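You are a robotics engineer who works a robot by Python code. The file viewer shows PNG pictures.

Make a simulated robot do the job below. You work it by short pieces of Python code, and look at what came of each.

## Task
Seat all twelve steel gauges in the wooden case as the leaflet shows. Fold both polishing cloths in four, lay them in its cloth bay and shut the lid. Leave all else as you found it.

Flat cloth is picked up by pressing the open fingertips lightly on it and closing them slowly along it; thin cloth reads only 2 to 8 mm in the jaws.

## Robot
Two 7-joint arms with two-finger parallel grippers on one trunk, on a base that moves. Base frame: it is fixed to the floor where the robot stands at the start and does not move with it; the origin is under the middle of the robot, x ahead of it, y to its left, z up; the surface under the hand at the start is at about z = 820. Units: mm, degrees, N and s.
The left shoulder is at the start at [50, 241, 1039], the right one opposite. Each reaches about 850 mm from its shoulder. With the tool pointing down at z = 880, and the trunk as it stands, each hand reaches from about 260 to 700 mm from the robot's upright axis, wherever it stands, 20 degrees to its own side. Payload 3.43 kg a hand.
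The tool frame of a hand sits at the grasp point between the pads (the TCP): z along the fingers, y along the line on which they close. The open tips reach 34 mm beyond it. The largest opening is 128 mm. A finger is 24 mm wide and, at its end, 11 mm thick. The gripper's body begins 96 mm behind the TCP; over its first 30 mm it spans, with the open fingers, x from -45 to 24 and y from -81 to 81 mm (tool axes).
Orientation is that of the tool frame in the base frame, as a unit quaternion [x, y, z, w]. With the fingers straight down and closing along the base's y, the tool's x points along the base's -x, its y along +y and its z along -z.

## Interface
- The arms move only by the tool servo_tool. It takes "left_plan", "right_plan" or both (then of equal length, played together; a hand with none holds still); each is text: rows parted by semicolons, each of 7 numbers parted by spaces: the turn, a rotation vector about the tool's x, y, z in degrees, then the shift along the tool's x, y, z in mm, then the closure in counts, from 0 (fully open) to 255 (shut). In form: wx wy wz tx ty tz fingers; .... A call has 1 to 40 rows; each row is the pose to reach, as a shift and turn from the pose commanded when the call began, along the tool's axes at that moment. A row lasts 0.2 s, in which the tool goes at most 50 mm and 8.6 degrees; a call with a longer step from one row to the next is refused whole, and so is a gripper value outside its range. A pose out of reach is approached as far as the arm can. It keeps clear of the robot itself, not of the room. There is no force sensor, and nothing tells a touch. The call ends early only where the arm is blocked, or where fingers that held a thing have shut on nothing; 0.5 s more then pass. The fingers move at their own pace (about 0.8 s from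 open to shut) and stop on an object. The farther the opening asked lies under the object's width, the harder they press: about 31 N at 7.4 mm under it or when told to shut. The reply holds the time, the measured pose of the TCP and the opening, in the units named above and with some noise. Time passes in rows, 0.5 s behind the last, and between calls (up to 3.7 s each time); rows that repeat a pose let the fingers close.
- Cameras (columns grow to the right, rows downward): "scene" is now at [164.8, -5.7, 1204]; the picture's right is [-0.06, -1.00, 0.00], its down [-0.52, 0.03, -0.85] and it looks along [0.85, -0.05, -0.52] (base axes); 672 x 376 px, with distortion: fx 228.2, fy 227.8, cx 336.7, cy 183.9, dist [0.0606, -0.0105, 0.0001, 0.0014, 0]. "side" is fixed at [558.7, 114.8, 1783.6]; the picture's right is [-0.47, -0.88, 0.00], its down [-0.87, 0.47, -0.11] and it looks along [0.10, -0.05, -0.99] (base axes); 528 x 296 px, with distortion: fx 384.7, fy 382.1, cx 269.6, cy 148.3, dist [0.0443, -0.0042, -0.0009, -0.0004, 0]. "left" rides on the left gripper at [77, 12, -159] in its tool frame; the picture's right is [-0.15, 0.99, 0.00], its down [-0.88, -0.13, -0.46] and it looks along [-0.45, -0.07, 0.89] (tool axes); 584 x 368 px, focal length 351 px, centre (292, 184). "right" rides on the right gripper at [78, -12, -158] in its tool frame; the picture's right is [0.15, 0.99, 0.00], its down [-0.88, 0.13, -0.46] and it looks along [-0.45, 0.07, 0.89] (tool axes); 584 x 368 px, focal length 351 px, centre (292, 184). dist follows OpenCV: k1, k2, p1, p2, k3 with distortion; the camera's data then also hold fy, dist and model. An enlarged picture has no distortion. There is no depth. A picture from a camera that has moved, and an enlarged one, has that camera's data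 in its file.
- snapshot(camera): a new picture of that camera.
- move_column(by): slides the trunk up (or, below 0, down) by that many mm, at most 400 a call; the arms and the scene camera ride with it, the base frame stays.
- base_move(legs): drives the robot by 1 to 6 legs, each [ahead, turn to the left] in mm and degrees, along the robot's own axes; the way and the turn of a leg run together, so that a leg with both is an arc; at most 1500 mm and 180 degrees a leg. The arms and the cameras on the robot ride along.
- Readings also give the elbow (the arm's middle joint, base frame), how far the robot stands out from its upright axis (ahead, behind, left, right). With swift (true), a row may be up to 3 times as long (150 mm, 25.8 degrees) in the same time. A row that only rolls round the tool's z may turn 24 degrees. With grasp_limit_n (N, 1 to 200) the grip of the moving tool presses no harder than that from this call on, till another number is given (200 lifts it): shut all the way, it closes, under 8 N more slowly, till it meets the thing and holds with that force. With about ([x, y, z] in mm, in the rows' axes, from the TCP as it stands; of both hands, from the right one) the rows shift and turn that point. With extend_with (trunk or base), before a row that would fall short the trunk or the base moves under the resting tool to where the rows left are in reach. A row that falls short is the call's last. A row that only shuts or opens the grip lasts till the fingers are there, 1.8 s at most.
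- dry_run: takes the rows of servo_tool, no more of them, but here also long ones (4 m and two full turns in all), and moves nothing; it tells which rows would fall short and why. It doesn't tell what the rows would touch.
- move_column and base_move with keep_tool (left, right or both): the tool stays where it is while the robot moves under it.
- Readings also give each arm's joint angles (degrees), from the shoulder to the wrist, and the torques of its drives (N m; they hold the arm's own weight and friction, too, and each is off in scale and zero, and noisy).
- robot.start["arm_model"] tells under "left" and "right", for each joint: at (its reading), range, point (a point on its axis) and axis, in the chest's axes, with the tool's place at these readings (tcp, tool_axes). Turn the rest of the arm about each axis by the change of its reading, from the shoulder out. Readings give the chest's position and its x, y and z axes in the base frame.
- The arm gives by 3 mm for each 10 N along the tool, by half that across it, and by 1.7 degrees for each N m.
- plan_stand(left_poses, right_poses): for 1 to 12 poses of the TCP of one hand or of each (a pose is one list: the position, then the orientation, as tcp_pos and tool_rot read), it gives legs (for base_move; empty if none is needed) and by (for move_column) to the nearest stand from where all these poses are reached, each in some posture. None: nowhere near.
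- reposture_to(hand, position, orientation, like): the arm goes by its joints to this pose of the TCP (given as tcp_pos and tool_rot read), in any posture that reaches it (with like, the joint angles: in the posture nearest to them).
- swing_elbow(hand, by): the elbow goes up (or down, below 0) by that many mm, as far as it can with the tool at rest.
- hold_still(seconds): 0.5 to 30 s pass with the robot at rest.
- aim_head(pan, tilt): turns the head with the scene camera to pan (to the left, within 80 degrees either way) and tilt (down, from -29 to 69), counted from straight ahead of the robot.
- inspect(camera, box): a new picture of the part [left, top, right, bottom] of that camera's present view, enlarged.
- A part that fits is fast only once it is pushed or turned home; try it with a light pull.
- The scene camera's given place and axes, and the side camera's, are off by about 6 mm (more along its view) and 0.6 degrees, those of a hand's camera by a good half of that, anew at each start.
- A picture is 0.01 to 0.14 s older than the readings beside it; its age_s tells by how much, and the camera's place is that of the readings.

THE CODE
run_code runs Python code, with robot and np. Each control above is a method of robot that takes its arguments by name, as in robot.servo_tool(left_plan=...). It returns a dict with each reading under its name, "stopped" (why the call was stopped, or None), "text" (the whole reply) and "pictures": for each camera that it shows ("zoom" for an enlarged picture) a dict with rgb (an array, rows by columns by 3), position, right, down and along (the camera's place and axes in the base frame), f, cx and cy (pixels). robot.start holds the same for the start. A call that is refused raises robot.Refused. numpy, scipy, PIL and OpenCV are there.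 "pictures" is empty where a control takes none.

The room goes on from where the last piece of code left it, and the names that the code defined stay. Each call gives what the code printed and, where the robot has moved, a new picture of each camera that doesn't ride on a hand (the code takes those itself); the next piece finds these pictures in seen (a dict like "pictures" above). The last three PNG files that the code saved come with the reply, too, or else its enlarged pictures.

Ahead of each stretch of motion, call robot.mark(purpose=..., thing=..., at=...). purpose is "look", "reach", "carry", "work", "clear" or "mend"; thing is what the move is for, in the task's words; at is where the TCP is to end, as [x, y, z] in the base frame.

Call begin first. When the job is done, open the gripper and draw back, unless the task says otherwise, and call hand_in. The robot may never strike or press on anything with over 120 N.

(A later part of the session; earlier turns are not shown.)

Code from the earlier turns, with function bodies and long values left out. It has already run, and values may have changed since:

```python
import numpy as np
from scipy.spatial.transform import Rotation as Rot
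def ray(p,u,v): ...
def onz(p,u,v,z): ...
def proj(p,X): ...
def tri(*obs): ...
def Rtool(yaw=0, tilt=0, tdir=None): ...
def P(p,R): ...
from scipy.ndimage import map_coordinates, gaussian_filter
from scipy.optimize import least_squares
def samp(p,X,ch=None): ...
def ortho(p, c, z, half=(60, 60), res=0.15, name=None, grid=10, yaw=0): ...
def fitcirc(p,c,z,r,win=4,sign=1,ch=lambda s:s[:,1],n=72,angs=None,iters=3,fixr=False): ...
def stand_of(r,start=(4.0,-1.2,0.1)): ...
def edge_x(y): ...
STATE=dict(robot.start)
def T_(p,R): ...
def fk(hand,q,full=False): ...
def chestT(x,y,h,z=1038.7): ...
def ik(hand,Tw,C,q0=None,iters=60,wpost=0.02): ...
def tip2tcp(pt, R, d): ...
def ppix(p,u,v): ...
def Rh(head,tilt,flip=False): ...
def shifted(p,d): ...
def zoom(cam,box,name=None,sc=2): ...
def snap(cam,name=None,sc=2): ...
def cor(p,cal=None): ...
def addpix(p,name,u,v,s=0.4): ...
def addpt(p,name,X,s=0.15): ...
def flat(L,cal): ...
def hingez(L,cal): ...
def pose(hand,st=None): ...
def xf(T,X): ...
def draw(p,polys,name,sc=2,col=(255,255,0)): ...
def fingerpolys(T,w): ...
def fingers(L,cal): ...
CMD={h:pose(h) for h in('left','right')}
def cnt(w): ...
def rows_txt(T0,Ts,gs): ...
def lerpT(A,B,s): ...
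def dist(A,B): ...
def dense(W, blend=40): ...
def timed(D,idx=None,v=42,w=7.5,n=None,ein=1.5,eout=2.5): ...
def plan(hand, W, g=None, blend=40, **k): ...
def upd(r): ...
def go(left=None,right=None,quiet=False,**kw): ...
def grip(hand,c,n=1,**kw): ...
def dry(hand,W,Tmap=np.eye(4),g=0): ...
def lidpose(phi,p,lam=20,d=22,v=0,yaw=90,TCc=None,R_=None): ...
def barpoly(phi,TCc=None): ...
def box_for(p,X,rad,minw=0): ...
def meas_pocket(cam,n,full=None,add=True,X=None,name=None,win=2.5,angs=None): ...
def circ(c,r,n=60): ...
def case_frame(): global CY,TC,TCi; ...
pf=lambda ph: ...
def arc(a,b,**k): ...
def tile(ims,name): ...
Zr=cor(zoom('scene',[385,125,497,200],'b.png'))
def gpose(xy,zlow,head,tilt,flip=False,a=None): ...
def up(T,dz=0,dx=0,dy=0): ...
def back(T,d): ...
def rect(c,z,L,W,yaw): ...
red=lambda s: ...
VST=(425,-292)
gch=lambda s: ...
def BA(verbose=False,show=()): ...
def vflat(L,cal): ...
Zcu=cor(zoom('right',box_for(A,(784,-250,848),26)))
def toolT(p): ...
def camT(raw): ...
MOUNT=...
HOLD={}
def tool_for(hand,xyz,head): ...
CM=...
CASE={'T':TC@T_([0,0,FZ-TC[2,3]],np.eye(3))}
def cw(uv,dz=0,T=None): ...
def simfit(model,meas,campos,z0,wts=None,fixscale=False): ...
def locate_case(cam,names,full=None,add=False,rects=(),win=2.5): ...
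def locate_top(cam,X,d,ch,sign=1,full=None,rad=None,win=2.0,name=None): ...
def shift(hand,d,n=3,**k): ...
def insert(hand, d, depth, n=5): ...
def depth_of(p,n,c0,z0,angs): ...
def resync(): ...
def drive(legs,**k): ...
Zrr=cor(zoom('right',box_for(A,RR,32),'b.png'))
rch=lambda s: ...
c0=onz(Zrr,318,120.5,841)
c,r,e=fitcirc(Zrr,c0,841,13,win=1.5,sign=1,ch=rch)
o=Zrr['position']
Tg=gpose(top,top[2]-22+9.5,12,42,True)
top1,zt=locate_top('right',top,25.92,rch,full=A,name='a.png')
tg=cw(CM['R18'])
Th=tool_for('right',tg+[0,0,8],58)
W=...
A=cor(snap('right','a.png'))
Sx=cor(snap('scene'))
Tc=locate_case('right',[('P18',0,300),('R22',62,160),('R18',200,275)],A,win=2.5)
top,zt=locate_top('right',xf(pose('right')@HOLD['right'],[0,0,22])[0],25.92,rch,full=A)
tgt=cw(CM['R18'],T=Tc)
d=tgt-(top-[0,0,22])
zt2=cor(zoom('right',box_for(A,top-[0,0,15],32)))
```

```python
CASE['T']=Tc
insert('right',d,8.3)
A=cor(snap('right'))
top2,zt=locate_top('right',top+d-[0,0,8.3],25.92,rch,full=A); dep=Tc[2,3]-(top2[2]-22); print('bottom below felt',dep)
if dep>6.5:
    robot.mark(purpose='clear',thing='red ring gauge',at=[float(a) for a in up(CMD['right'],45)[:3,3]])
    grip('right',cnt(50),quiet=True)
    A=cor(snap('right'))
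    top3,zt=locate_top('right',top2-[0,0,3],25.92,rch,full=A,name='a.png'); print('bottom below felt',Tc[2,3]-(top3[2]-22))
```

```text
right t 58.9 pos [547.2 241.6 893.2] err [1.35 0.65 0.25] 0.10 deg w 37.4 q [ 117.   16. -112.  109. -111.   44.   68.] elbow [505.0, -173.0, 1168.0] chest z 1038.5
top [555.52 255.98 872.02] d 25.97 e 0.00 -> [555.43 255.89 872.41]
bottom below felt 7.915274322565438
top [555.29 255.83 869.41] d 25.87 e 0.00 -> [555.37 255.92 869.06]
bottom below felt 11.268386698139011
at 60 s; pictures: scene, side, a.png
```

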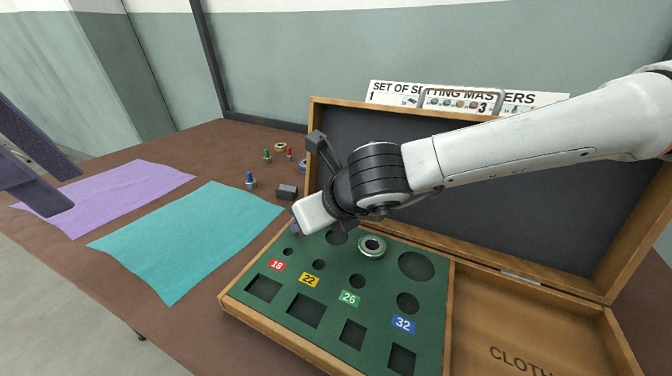

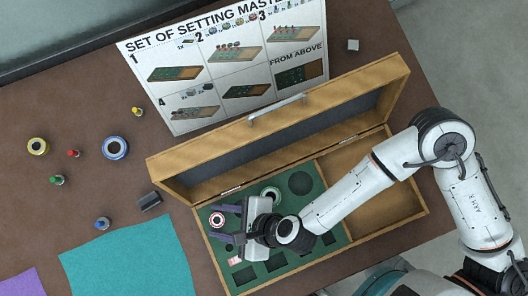

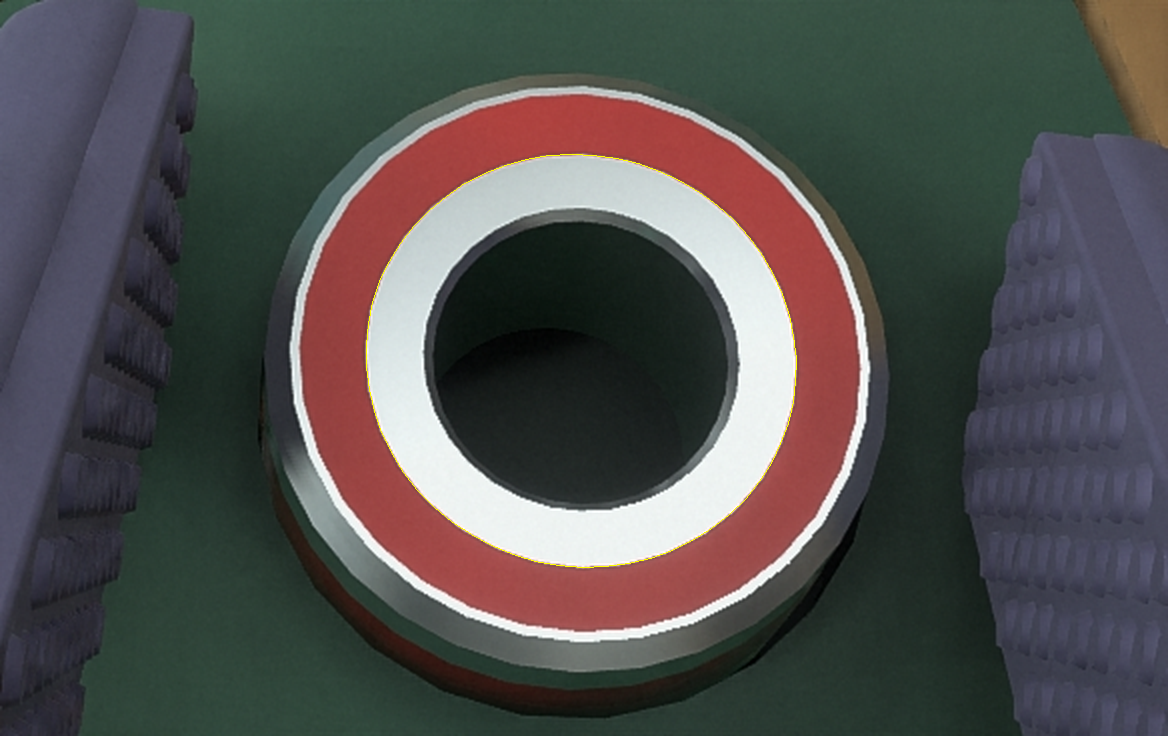

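```python
def fitrect(p,c,z,L,W,yaw,win=2.0,sign=1,ch=lambda s:s[:,1],edges=(0,1,2,3),fix=False,iters=3,m=0.8,rng=None):
    # edges: 0:+L end, 1:+W side, 2:-L end, 3:-W side
    q=np.array([c[0],c[1],yaw,L,W],float); h,w=p['rgb'].shape[:2]
    for it in range(iters):
        pts=[];ee=[]
        for e in edges:
            a=np.radians(q[2]+90*e); nrm=np.array([np.cos(a),np.sin(a)]); tan=np.array([-nrm[1],nrm[0]]); hd=q[3+e%2]/2; hl=q[4-e%2]/2
            lo,hi=(rng or {}).get(e,(-m,m))
            for s in np.linspace(lo,hi,21)*hl:
                rr=np.arange(hd-win,hd+win,0.04); X=np.c_[q[:2]+np.outer(rr,nrm)+s*tan,np.full(len(rr),z)]
                sm,uv=samp(p,X)
                if uv[:,0].min()<1 or uv[:,1].min()<1 or uv[:,0].max()>w-1 or uv[:,1].max()>h-1: continue
                g=np.gradient(gaussian_filter(ch(sm),3,mode='nearest')); g=g*sign if sign else np.abs(g)
                pts.append(X[np.argmax(g[3:-3])+3,:2]); ee.append(e)
        pts=np.array(pts); ee=np.array(ee)
        def res(x):
            x=np.r_[x,L,W] if fix else x
            a=np.radians(x[2]+90*ee); return (pts[:,0]-x[0])*np.cos(a)+(pts[:,1]-x[1])*np.sin(a)-np.where(ee%2==0,x[3],x[4])/2
        f=least_squares(res,q[:3] if fix else q,loss='cauchy',f_scale=0.15); q[:len(f.x)]=f.x; win=max(0.7,win*0.5)
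    return np.array([q[0],q[1],z]),q[2],q[3],q[4],float(np.median(np.abs(f.fun)))
CM.update({'Ca':(-198,-5),'Cb':(-198,60),'Va':(-198,135),'Vb':(-198,209)}); PKD={'Ca':(29.5,29.5),'Cb':(29.5,29.5),'Va':(33.5,51.5),'Vb':(33.5,51.5)}
def cyaw(T=None): T=CASE['T'] if T is None else T; return np.degrees(np.arctan2(T[1,0],T[0,0]))
Sx=cor(snap('scene')); Tsc=locate_case('scene',['R32','P32','P26','P18'],Sx,win=3)
ims=[]
for n in PKD:
    X=cw(CM[n],T=Tsc); z=cor(zoom('scene',box_for(Sx,X,42)))
    c,yw,L,W_,e=fitrect(z,X,X[2],*PKD[n],cyaw(Tsc),win=5,iters=4); uv=xf(np.linalg.inv(Tsc),c)[0]; print(n,uv,'yaw %.2f L %.2f W %.2f e %.2f'%(yw,L,W_,e))
    ims.append(draw(z,[rect(c,X[2],L,W_,yw)],None,sc=1))
    if e<0.15: CM[n]=(uv[0],uv[1]); PKD[n]=(L,W_)
tile(ims[:2],'a.png'); tile(ims[2:],'b.png')
ortho(cor(Zcu),(784,-250),847,(30,30),0.08,'c.png',grid=5)
```

```text
R32 [537.92  37.36] d 60.67 e 0.05 off [-0.42 -1.77]
   P32 [466.29  43.16] d 32.92 e 0.05 off [-0.27 -1.68]
   P26 [472.65 122.71] d 26.96 e 0.05 off [-0.25 -1.88]
   P18 [483.59 259.09] d 19.00 e 0.04 off [-0.16 -2.06]
case [590.64  38.25 857.77] yaw -4.59 resid [0.02 0.04 0.03 0.02]
Ca [-197.88   -4.13    0.  ] yaw -4.65 L 29.56 W 29.95 e 0.08
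Cb [-197.92   57.52    0.  ] yaw -4.66 L 29.58 W 29.37 e 0.06
Va [-197.93  135.55    0.  ] yaw -4.67 L 33.58 W 53.17 e 0.07
Vb [-198.02  204.86    0.  ] yaw -4.56 L 33.61 W 51.54 e 0.02
at 60 s; pictures: a.png, b.png, c.png
```

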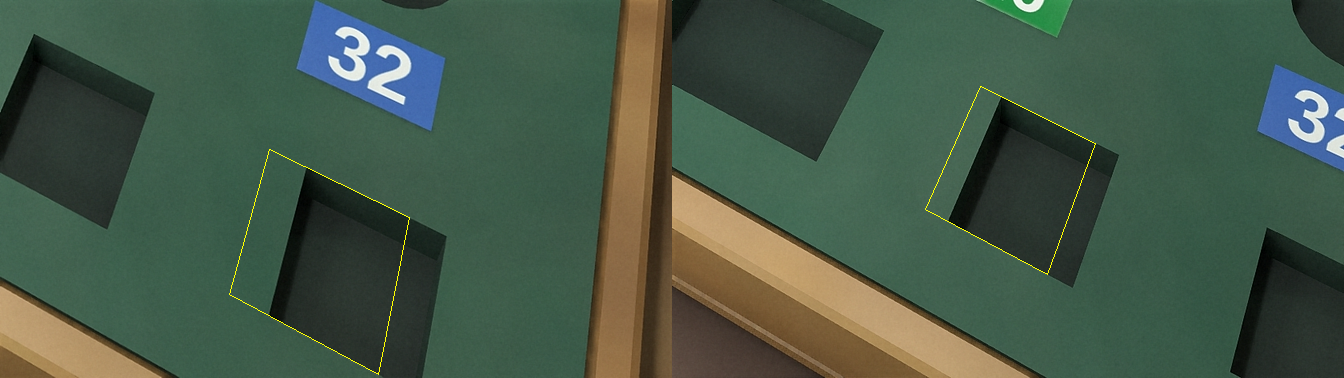

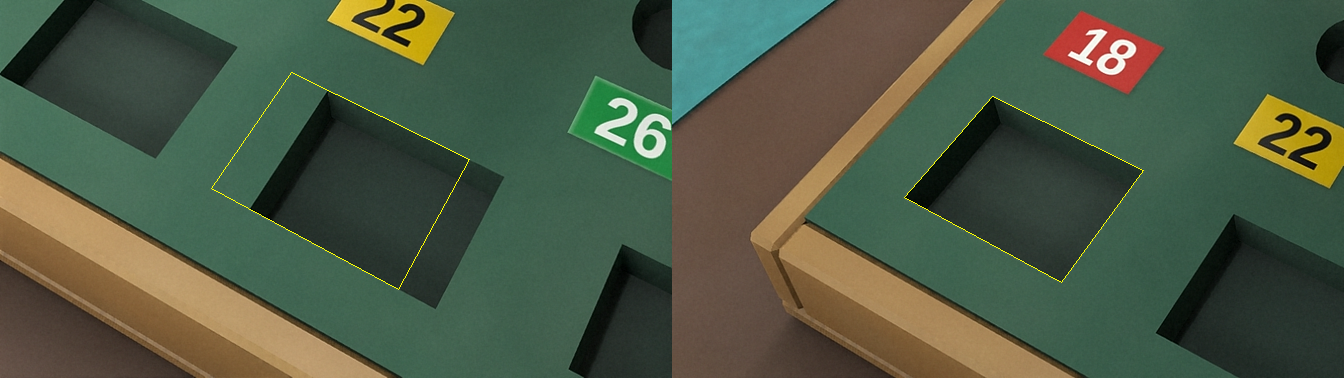

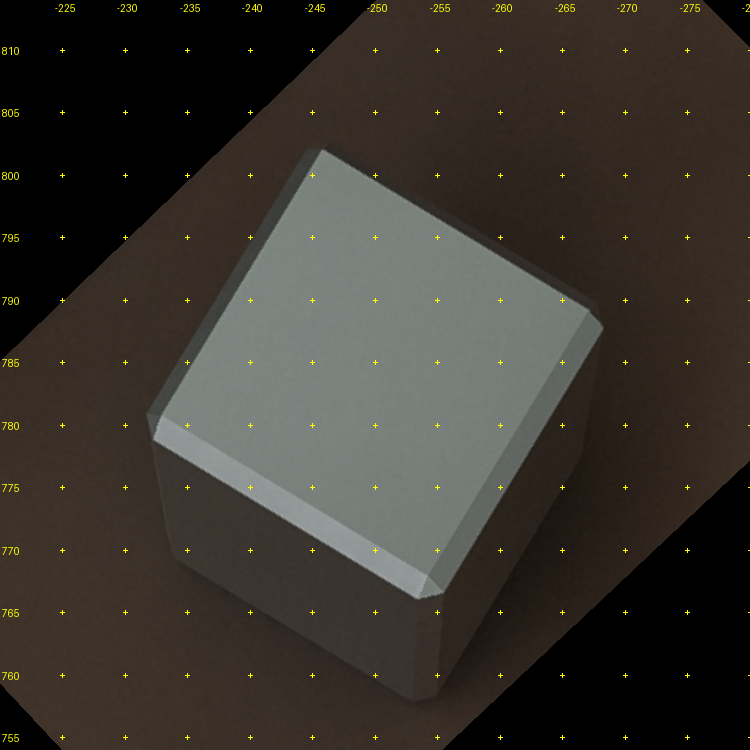

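```python
CM.update({'Ca':(-198,-12),'Cb':(-198,52),'Va':(-198,126.5)}); PKD={'Ca':(29.6,29.6),'Cb':(29.6,29.6),'Va':(33.6,51.6),'Vb':(33.6,51.6)}
ims=[]
for n in PKD:
    X=cw(CM[n],T=Tsc); z=cor(zoom('scene',box_for(Sx,X,42)))
    c,yw,L,W_,e=fitrect(z,X,X[2],*PKD[n],cyaw(Tsc),win=2.5,iters=4); uv=xf(np.linalg.inv(Tsc),c)[0]; print(n,uv,'yaw %.2f L %.2f W %.2f e %.2f'%(yw,L,W_,e))
    ims.append(draw(z,[rect(c,X[2],L,W_,yw)],None,sc=1))
    if e<0.15: CM[n]=(uv[0],uv[1])
tile(ims[:2],'a.png'); tile(ims[2:],'b.png')
c1,y1,L,W_,e=fitrect(cor(Zcu),(785,-250),847,25,25,-31,win=0.8,sign=0); print(c1,y1,L,W_,e)
Tg=gpose(c1,819+13,y1+90,22,True); Th=up(back(Tg,20),25)
W=[up(CMD['right'],45,-8,-12),gpose((525,20),925,62,35,True),gpose((550,-300),925,58,25,True),gpose((720,-325),900,y1+90,22,True),Th]
print(dry('right',W+[Tg]))
Cn=chestT(100.2,16.6,18.5); q=STATE['right_joint angles']
for T in W+[Tg]:
    q,e,el,wr=ik('right',T,Cn,q); print(q.round(),round(e,1),el.round(),wr.round(),T[:3,3],'cam',(T@MOUNT['right'])[:3,3])
```

```text
Ca [-197.88  -12.09    0.  ] yaw -4.60 L 29.57 W 29.56 e 0.02
Cb [-197.94   51.89    0.  ] yaw -4.57 L 29.58 W 29.58 e 0.02
Va [-197.92  124.91    0.  ] yaw -4.60 L 33.58 W 51.55 e 0.02
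Vb [-197.96  204.91    0.  ] yaw -4.60 L 33.57 W 51.54 e 0.02
[ 785.   -250.02  847.  ] -31.170044806325976 24.895300300309078 24.921911440205044 0.01714752405925335
every row is in reach
[ 113.   21. -100.  111. -107.   56.   61.] 0.0 [ 513. -197. 1152.] [ 454.   95. 1113.] [537.85 228.95 937.95] cam [ 502.78  193.38 1107.47]
[114.  64. -89. 135. -84.  68.  31.] 0.0 [ 443. -408. 1101.] [ 455. -112. 1153.] [518.54   7.84 959.73] cam [ 495.89  -11.52 1133.93]
[100. 107. -70. 116. -68.  95. -25.] 0.0 [ 252. -506. 1033.] [ 492. -393. 1175.] [ 544.79 -308.34  960.89] cam [ 537.1  -300.07 1137.25]
[ 97.  79. -76.  76. -79.  94. -41.] 0.0 [ 391. -458. 1053.] [ 670. -408. 1155.] [ 715.52 -332.41  936.02] cam [ 712.49 -316.36 1111.99]
[ 96.  66. -81.  66. -79.  87. -39.] 0.0 [ 448. -411. 1058.] [ 731. -339. 1130.] [ 776.64 -263.83  911.56] cam [ 773.61 -247.78 1087.53]
[ 91.  66. -83.  67. -79.  81. -40.] 0.0 [ 448. -412. 1045.] [ 735. -333. 1087.] [ 780.52 -257.42  868.02] cam [ 777.49 -241.37 1043.99]
at 60 s; pictures: scene, side, a.png, b.png
```

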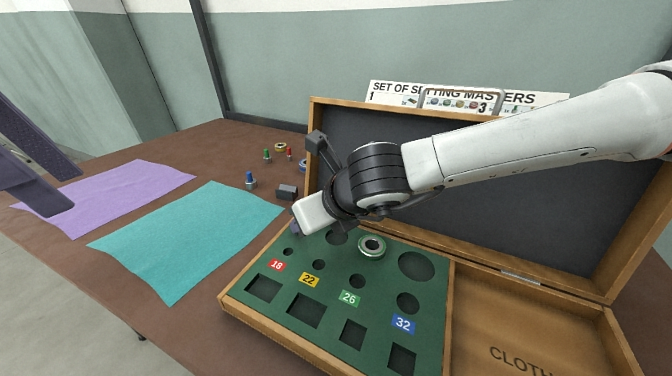

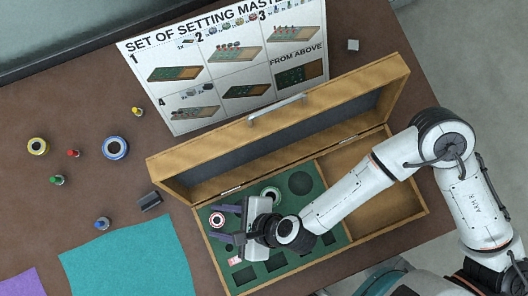

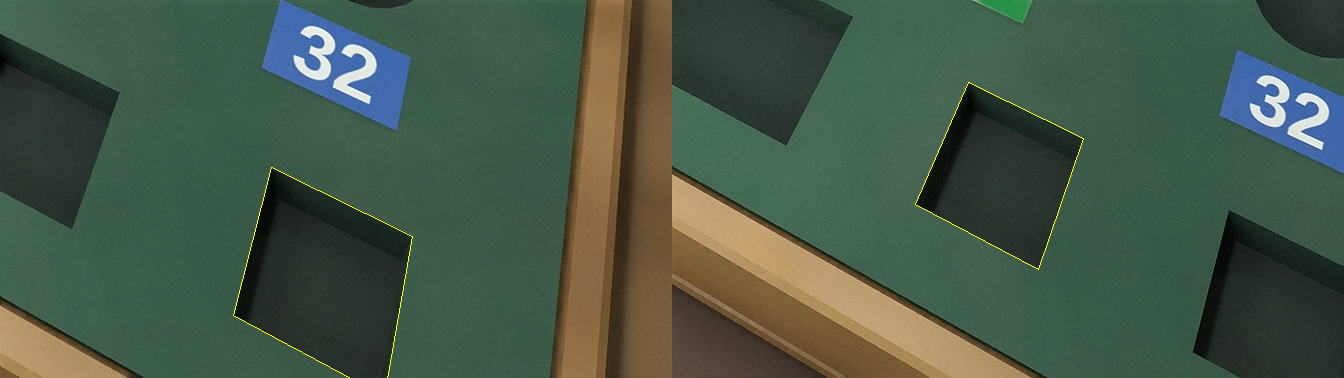

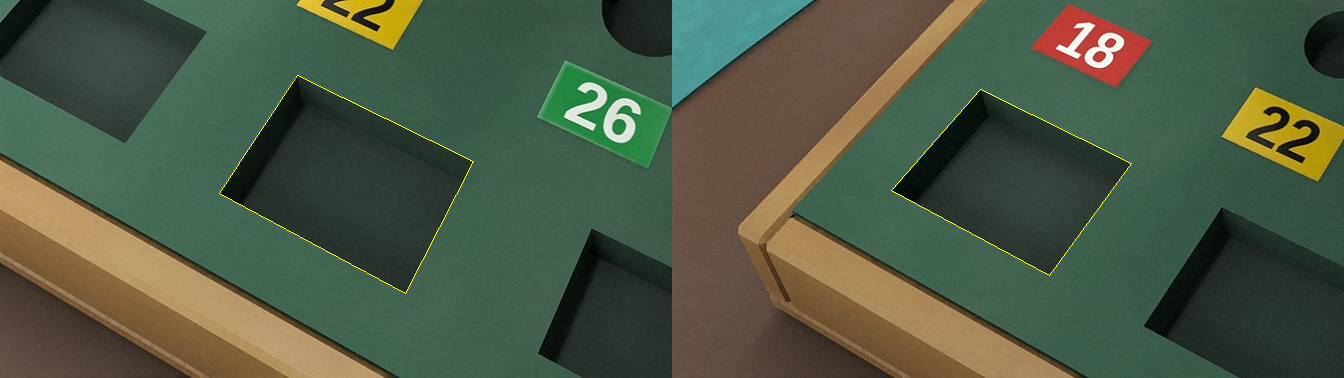

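```python
robot.mark(purpose='reach',thing='cube gauge right of the leaflet',at=[float(a) for a in Tg[:3,3]])
go(right=plan('right',W,None,blend=[25,100,70,40],v=44))
A=cor(snap('right','a.png'))
def locate_sq(cam,X,yaw,full,name=None,S=25.0,win=0.9,rad=24):
    z=cor(zoom(cam,box_for(full,X,rad)))
    c,yw,L,W_,e=fitrect(z,X,X[2],S,S,yaw,win=win,sign=0); o=z['position']; c3=o+(c-o)*S/((L+W_)/2)
    print('sq',c,'yaw %.2f L %.2f W %.2f e %.2f'%(yw,L,W_,e),'->',c3)
    if name: draw(z,[rect(c,c[2],L,W_,yw)],name)
    return c3,yw,z
c3,yw,z=locate_sq('right',c1,y1,A,'b.png')
```

```text
right t 64.9 pos [ 776.7 -264.7  911.9] err [ 0.06 -0.87  0.34] 0.08 deg w 49.3 q [ 121.   64. -120.   65.  -62.   77.  -43.] elbow [439.0, -409.0, 1108.0] chest z 1038.3
sq [ 785.14 -250.23  847.  ] yaw -31.13 L 24.96 W 24.95 e 0.02 -> [ 785.16 -250.24  846.57]
at 65 s; pictures: scene, side, a.png, b.png
```

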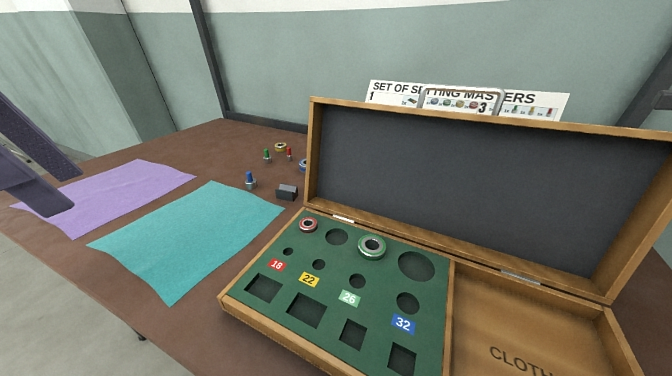

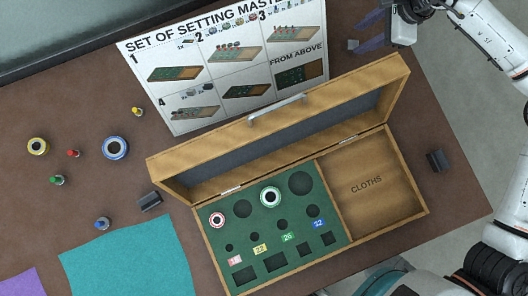

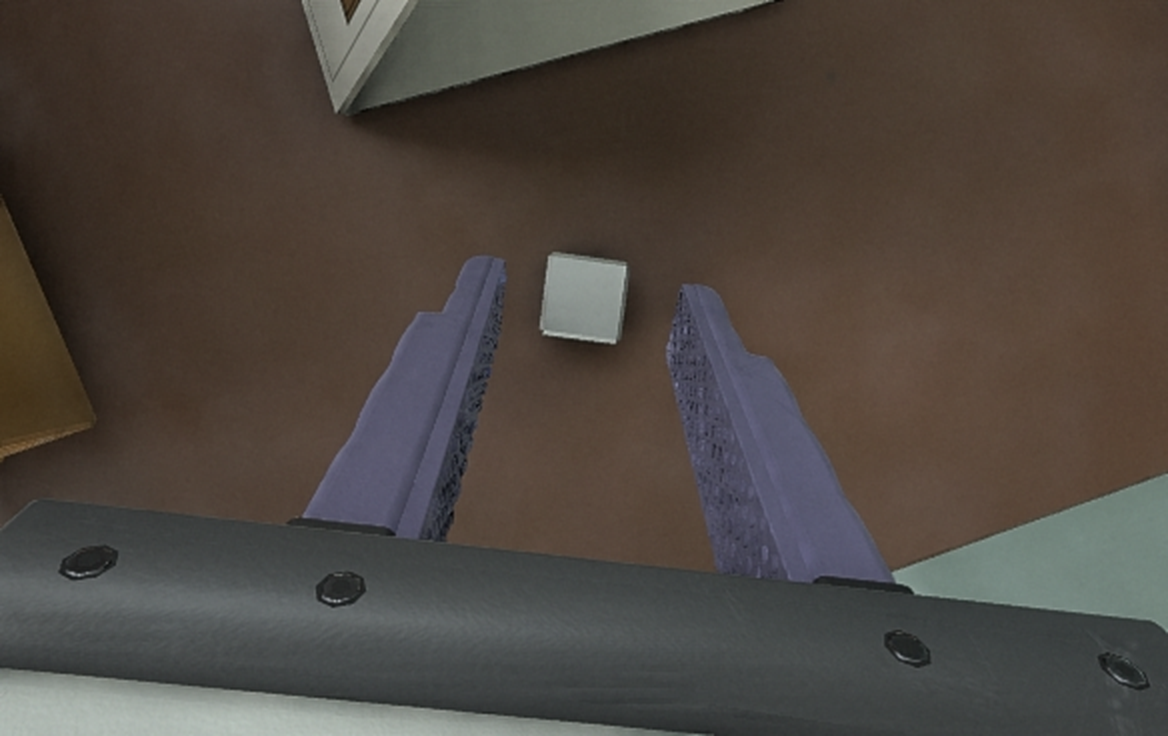

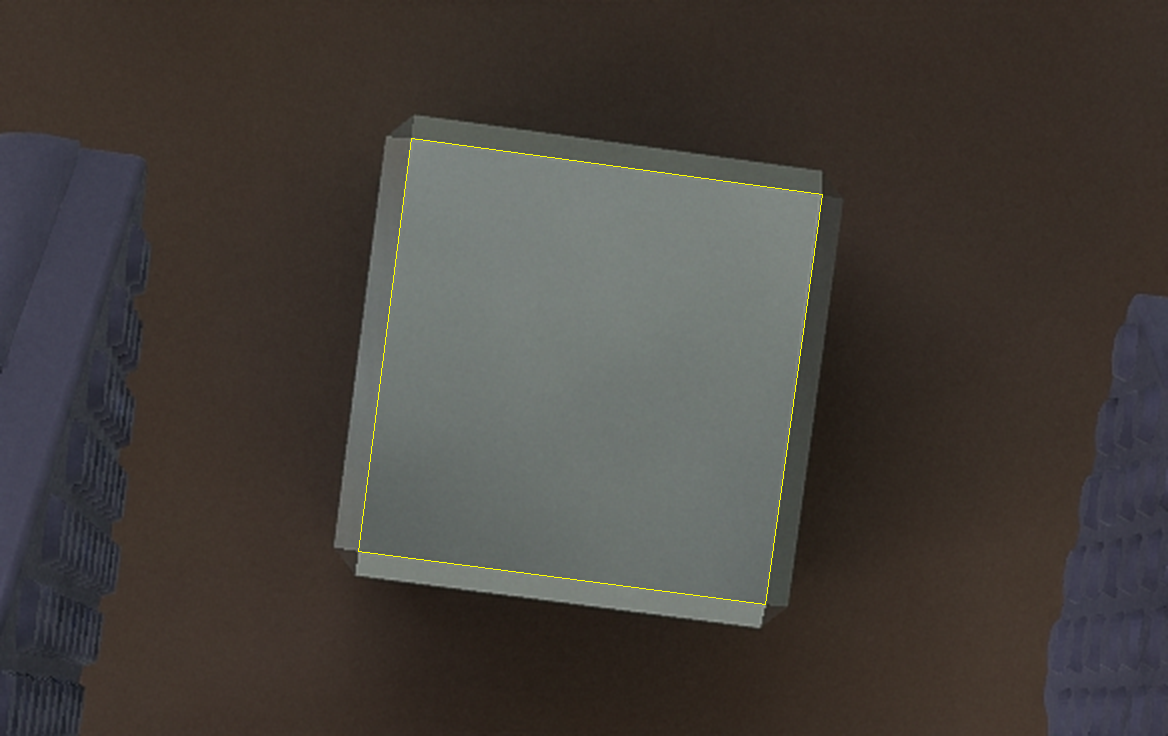

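```python
Tg=gpose(c3,819+13.5,yw+90,22,True)
go(right=plan('right',[up(back(Tg,4),13),Tg],v=30,blend=12))
grip('right',255)
A=cor(snap('right'))
c4,yw4,z=locate_sq('right',c3,yw,A,'a.png')
HOLD['right']=np.linalg.inv(CMD['right'])@T_(c4-[0,0,28],Rot.from_euler('z',yw4+90,degrees=True)); print(HOLD['right'][:3,3])
Cn=chestT(100.2,16.6,18.5,0)
PR=tool_for('right',[545,-290,950],55)
PL=Cn@gpose((400,205),1030,-25,15,True)
robot.mark(purpose='carry',thing='cube gauge, held ready for step 4',at=[float(a) for a in PR[:3,3]])
pr=plan('right',[up(CMD['right'],50,-8,-20),tool_for('right',[715,-335,905],58),PR],255,blend=[25,50])
pl=plan('left',[PL],cnt(84),n=len(pr[0]))
go(left=pl,right=pr); print(STATE['stands out'])
print('left elbow in robot frame',xf(np.linalg.inv(Cn),STATE['left_elbow']))
```

```text
right t 66.1 pos [ 780.7 -258.4  868.4] err [ 0.01 -0.75 -0.12] 0.10 deg w 49.3 q [ 115.   64. -120.   67.  -62.   72.  -43.] elbow [444.0, -408.0, 1094.0] chest z 1038.3
right t 67.1 pos [ 780.9 -258.1  868.3] err [ 0.21 -0.45 -0.22] 0.14 deg w 27.4 q [ 115.   64. -120.   67.  -62.   72.  -43.] elbow [444.0, -408.0, 1094.0] chest z 1038.3
sq [ 785.37 -250.04  846.57] yaw -31.16 L 24.99 W 24.97 e 0.02 -> [ 785.37 -250.05  846.41]
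[-10.5    0.08  49.81]
left t 69.6 pos [ 409.2  338.5 1066.6] err [ 0.58 -0.1   0.65] 0.30 deg w 85.0 q [ 151.   50. -115.  109.  -54.   88.   30.] elbow [107.0, 509.0, 1223.0] chest z 1038.2
right t 69.6 pos [ 539.5 -298.1  999.8] err [-0.32 -0.83 -0.31] 0.20 deg w 27.4 q [ 145.   99. -101.  114.  -71.  111.  -12.] elbow [309.0, -494.0, 1013.0] chest z 1038.2
[440.0, 280.0, 540.0, 610.0]
left elbow in robot frame [[ 162.69  464.8  1223.  ]]
at 70 s; pictures: scene, side, a.png
```

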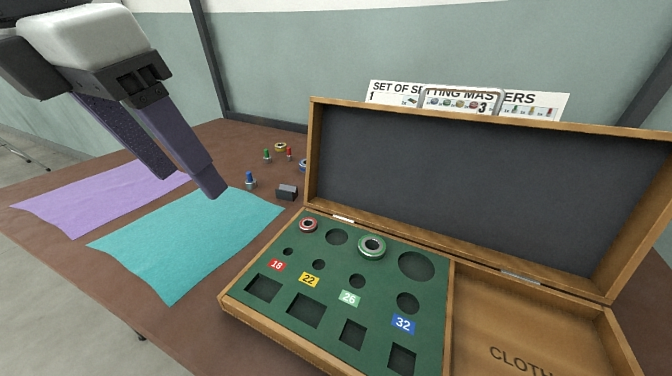

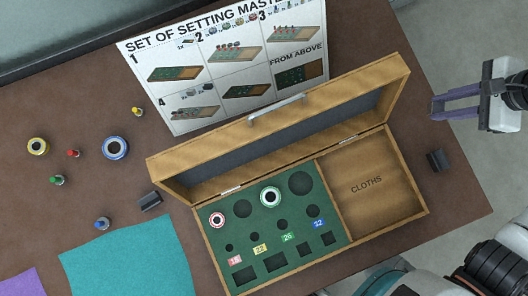

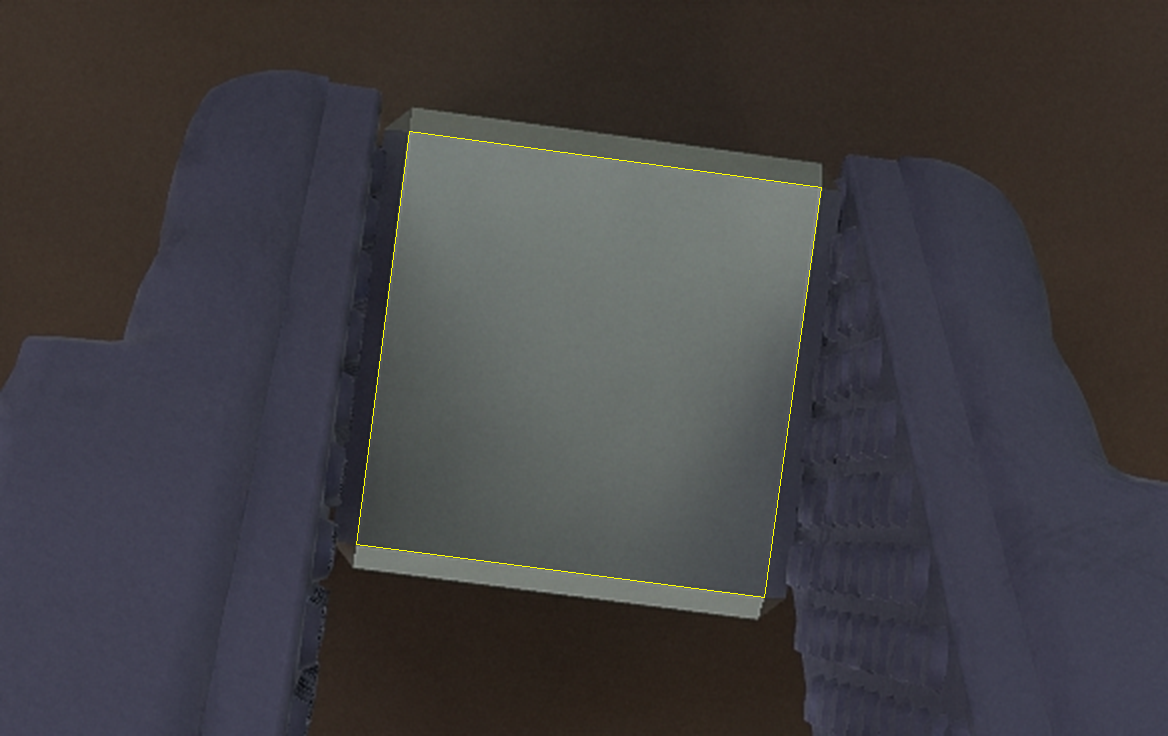

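```python
Cnow=chestT(100.2,16.6,18.5); Cn=chestT(126,412,-45); Tmap=Cnow@np.linalg.inv(Cn)
seq=[('br',(833,398),833,-25,22),('mid',(560,370),920,-55,22),('R32',cw(CM['R32']),865,-70,22),('mid',(560,370),920,-55,22),('mid',(780,480),920,-10,22),('yr',(926,563),830,5,22),('mid',(580,390),920,-55,22),('R22',cw(CM['R22']),865,-70,22),
     ('mid',(580,390),940,-55,22),('bp',(680,505),848,-20,15),('P32',cw(CM['P32']),880,-70,15),('mid',(580,390),940,-55,15),('yp',(890,305),848,-45,22),('mid',(620,380),940,-55,22),('P22',cw(CM['P22']),880,-100,22),('P18',cw(CM['P18']),880,-110,15)]
q=STATE['left_joint angles']; W=[]
for n,xy,z,h,t in seq:
    T=gpose(xy,z,h,t,True); W.append(Tmap@T); q,e,el,wr=ik('left',T,Cn,q); print(n,q.round(),round(e,1),el.round(),wr.round())
print(dry('left',W[:8])); print(dry('left',[W[1]]+W[9:]))
W=[Tmap@gpose(cw(CM['Ca']),865,85.4,22,True),Tmap@gpose(VST,900,-5,28,True),Tmap@gpose(VST,835,-5,28,True),Tmap@gpose(cw(CM['Va']),865,85.4,28,True)]
print(dry('right',W,g=255))
```

```text
br [ 110.   78. -104.   98.  -99.   78.   41.] 0.0 [ 600.  701. 1063.] [ 745.  439. 1088.]
mid [119.  81. -83. 141. -76.  95.  52.] 0.0 [ 588.  720. 1074.] [ 504.  449. 1175.]
R32 [104.  22. -93.  90. -93.  76.  45.] 0.0 [ 604.  414. 1107.] [ 505.  130. 1120.]
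mid [117.  81. -81. 141. -77.  95.  52.] 0.0 [ 588.  719. 1072.] [ 504.  449. 1175.]
mid [106.  88. -81. 110. -99. 102.  54.] 0.0 [ 571.  746. 1050.] [ 684.  497. 1175.]
yr [  93.   84.  -85.   78. -107.   82.   44.] 0.0 [ 586.  726. 1043.] [ 829.  554. 1085.]
mid [104.  87. -69. 140. -77.  96.  45.] 0.0 [ 574.  741. 1055.] [ 524.  469. 1175.]
R22 [100.  49. -85. 121. -94.  82.  48.] 0.0 [ 640.  553. 1079.] [ 517.  282. 1120.]
mid [112.  85. -72. 137. -74.  99.  45.] 0.0 [ 579.  734. 1063.] [ 524.  469. 1195.]
bp [ 89. 103. -73. 130. -91.  93.  51.] 0.0 [ 511.  801. 1046.] [ 617.  528. 1112.]
P32 [104.  13. -88.  88. -88.  86.  51.] 0.0 [ 579.  374. 1112.] [ 444.  108. 1144.]
mid [117.  79. -80. 132. -71. 103.  46.] 0.0 [ 592.  713. 1077.] [ 542.  445. 1204.]
yp [ 97.  60. -89.  70. -93.  76.  11.] 0.0 [ 636.  607. 1060.] [ 821.  374. 1103.]
mid [111.  84. -76. 130. -79.  98.  39.] 0.0 [ 583.  729. 1063.] [ 564.  459. 1195.]
P22 [103.  49. -84. 125. -83.  77.  23.] 0.0 [ 638.  552. 1089.] [ 495.  292. 1135.]
P18 [106.  56. -85. 128. -74.  84.   9.] 0.0 [ 634.  592. 1094.] [ 507.  324. 1144.]
every row is in reach
every row is in reach
every row is in reach
at 70 s; pictures: scene, side
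```

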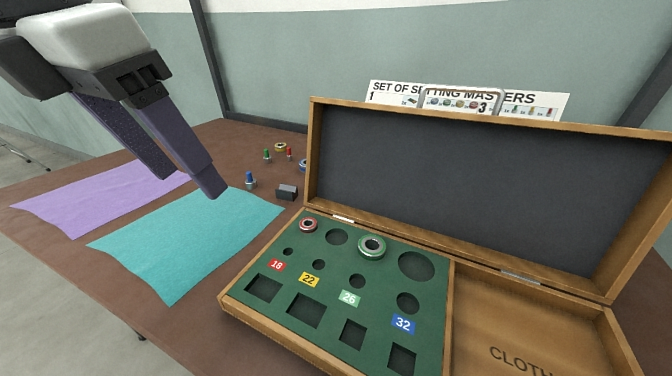

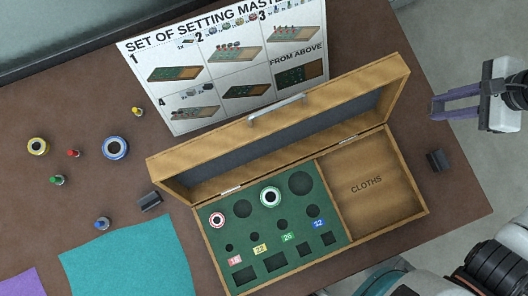

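```python
robot.mark(purpose='reach',thing='blue ring gauge and the other gauges left of the case',at=[833,398,865])
r=drive([[-30,-114.5],[-347,0],[0,63]])
upd(robot.aim_head(pan=22,tilt=42))
print(STATE['left_elbow'],STATE['right_elbow'])
```

```text
stopped None t 79.4 base [109.8, 388.4, -31.3] chest [108.6, 389.7, 1038.2] L [553.6, 363.6, 1065.9] R [154.0, -148.8, 999.9]
[488.0, 704.0, 1223.0] [-145.0, -100.0, 1012.0]
at 81 s; pictures: scene, side
```

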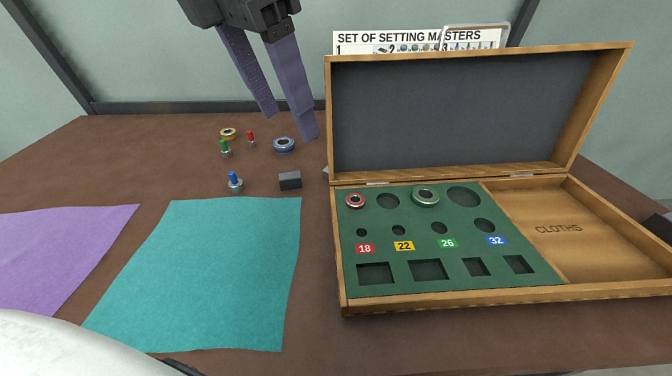

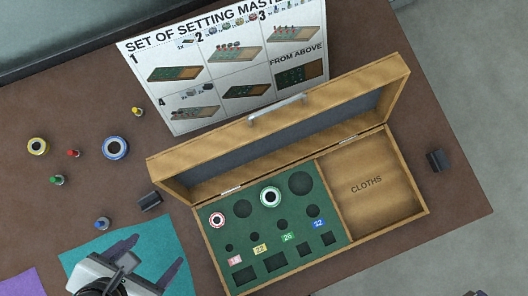

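```python
bch=lambda s:s[:,2]-s[:,0]
X=np.array([832.7,398.2,845.]); Tg=gpose(X,819+13.5,-22,22,True); Th=up(back(Tg,20),25)
robot.mark(purpose='reach',thing='blue ring gauge',at=[float(a) for a in Tg[:3,3]])
go(left=plan('left',[up(Th,60,-90,20),Th],None,blend=70))
A=cor(snap('left','a.png'))
top,zt=locate_top('left',X,47.86,bch,full=A,name='b.png',win=2.5)
```

```text
left t 83.1 pos [817.4 404.4 911.6] err [-0.33  0.15 -0.46] 0.22 deg w 85.0 q [ 122.   51. -122.   82.  -83.   69.   36.] elbow [551.0, 675.0, 1139.0] chest z 1038.2
top [830.53 396.31 845.  ] d 47.95 e 0.04 -> [830.52 396.3  845.47]
at 83 s; pictures: scene, side, a.png, b.png
```

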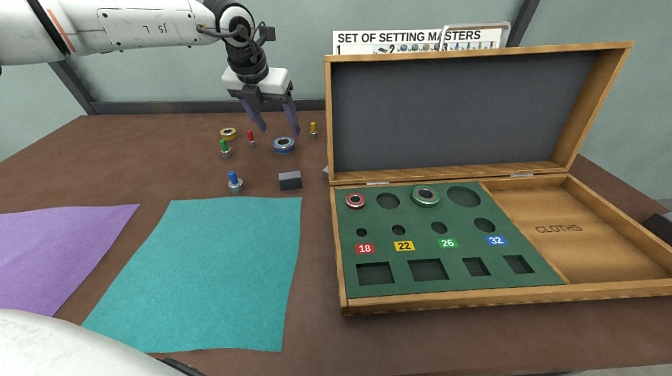

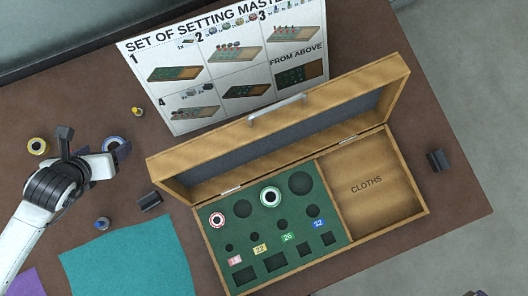

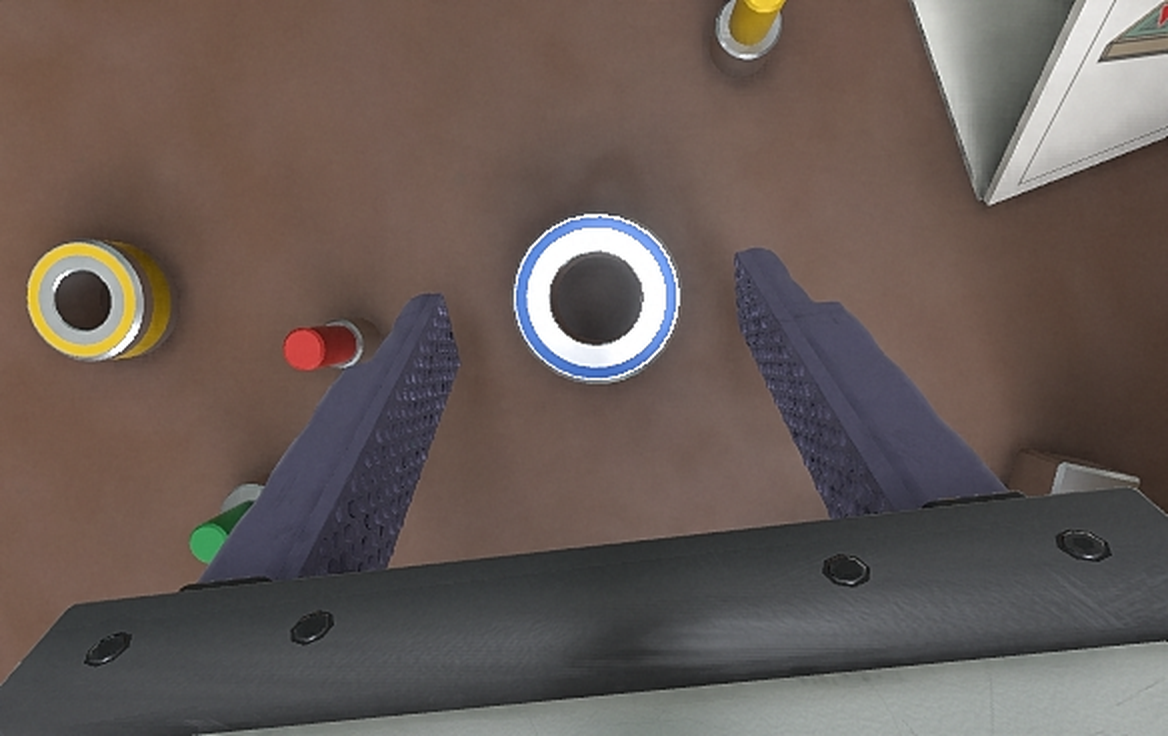

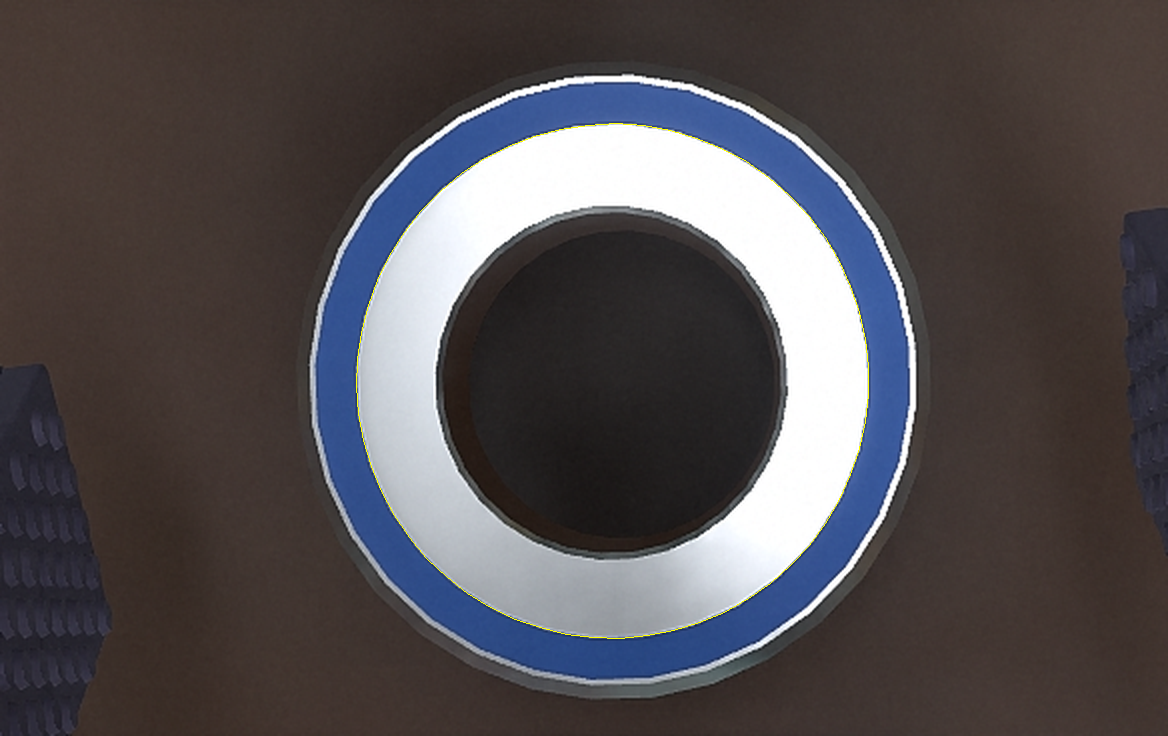

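```python
ych=lambda s:(s[:,0]+s[:,1])/2-s[:,2]
YR,_=locate_top('left',np.array([924,561,841.]),32.9,ych,full=A,win=3)
Tg=gpose(top,top[2]-26+13,-22,22,True)
go(left=plan('left',[up(back(Tg,4),13),Tg],v=30,blend=12))
grip('left',255)
A=cor(snap('left'))
top1,zt=locate_top('left',top,47.86,bch,full=A)
HOLD['left']=np.linalg.inv(CMD['left'])@T_(top1-[0,0,26],Rot.from_euler('z',-22,degrees=True)); print(HOLD['left'][:3,3])
tg=cw(CM['R32']); Th=tool_for('left',tg+[0,0,8],-70)
W=[up(CMD['left'],75,-15,3),tool_for('left',[570,395,905],-50),tool_for('left',[510,250,905],-66),up(Th,30,-3,10),Th]
print(dry('left',W,g=255))
if 57<STATE['left_grip_width']<61:
    robot.mark(purpose='carry',thing='blue ring gauge',at=[float(a) for a in up(Th,-20)[:3,3]])
    go(left=plan('left',W,255,blend=[35,70,60,22],v=42,eout=4))
    A=cor(snap('left','a.png'))
    Sx=cor(snap('scene')); Bz=cor(zoom('scene',box_for(Sx,tg+[0,0,10],45),'b.png'))
```

```text
top [923.27 560.81 841.  ] d 32.95 e 0.01 -> [923.13 560.57 841.34]
left t 84.4 pos [822.  400.2 868. ] err [-0.49  0.66 -0.49] 0.17 deg w 85.0 q [ 117.   51. -123.   82.  -85.   64.   38.] elbow [558.0, 670.0, 1123.0] chest z 1038.2
left t 85.5 pos [822.4 400.1 867.8] err [-0.09  0.56 -0.69] 0.17 deg w 59.8 q [ 117.   51. -123.   82.  -85.   64.   38.] elbow [558.0, 669.0, 1123.0] chest z 1038.2
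top [829.71 394.85 845.47] d 47.83 e 0.05 -> [829.71 394.85 845.36]
[-10.57   1.64  48.71]
every row is in reach
left t 89.8 pos [537.1  47.6 915.1] err [ 0.11 -0.03 -0.35] 0.36 deg w 59.8 q [ 115.    5. -107.   76.  -72.   63.   30.] elbow [523.0, 430.0, 1163.0] chest z 1038.0
at 90 s; pictures: scene, side, a.png, b.png
```

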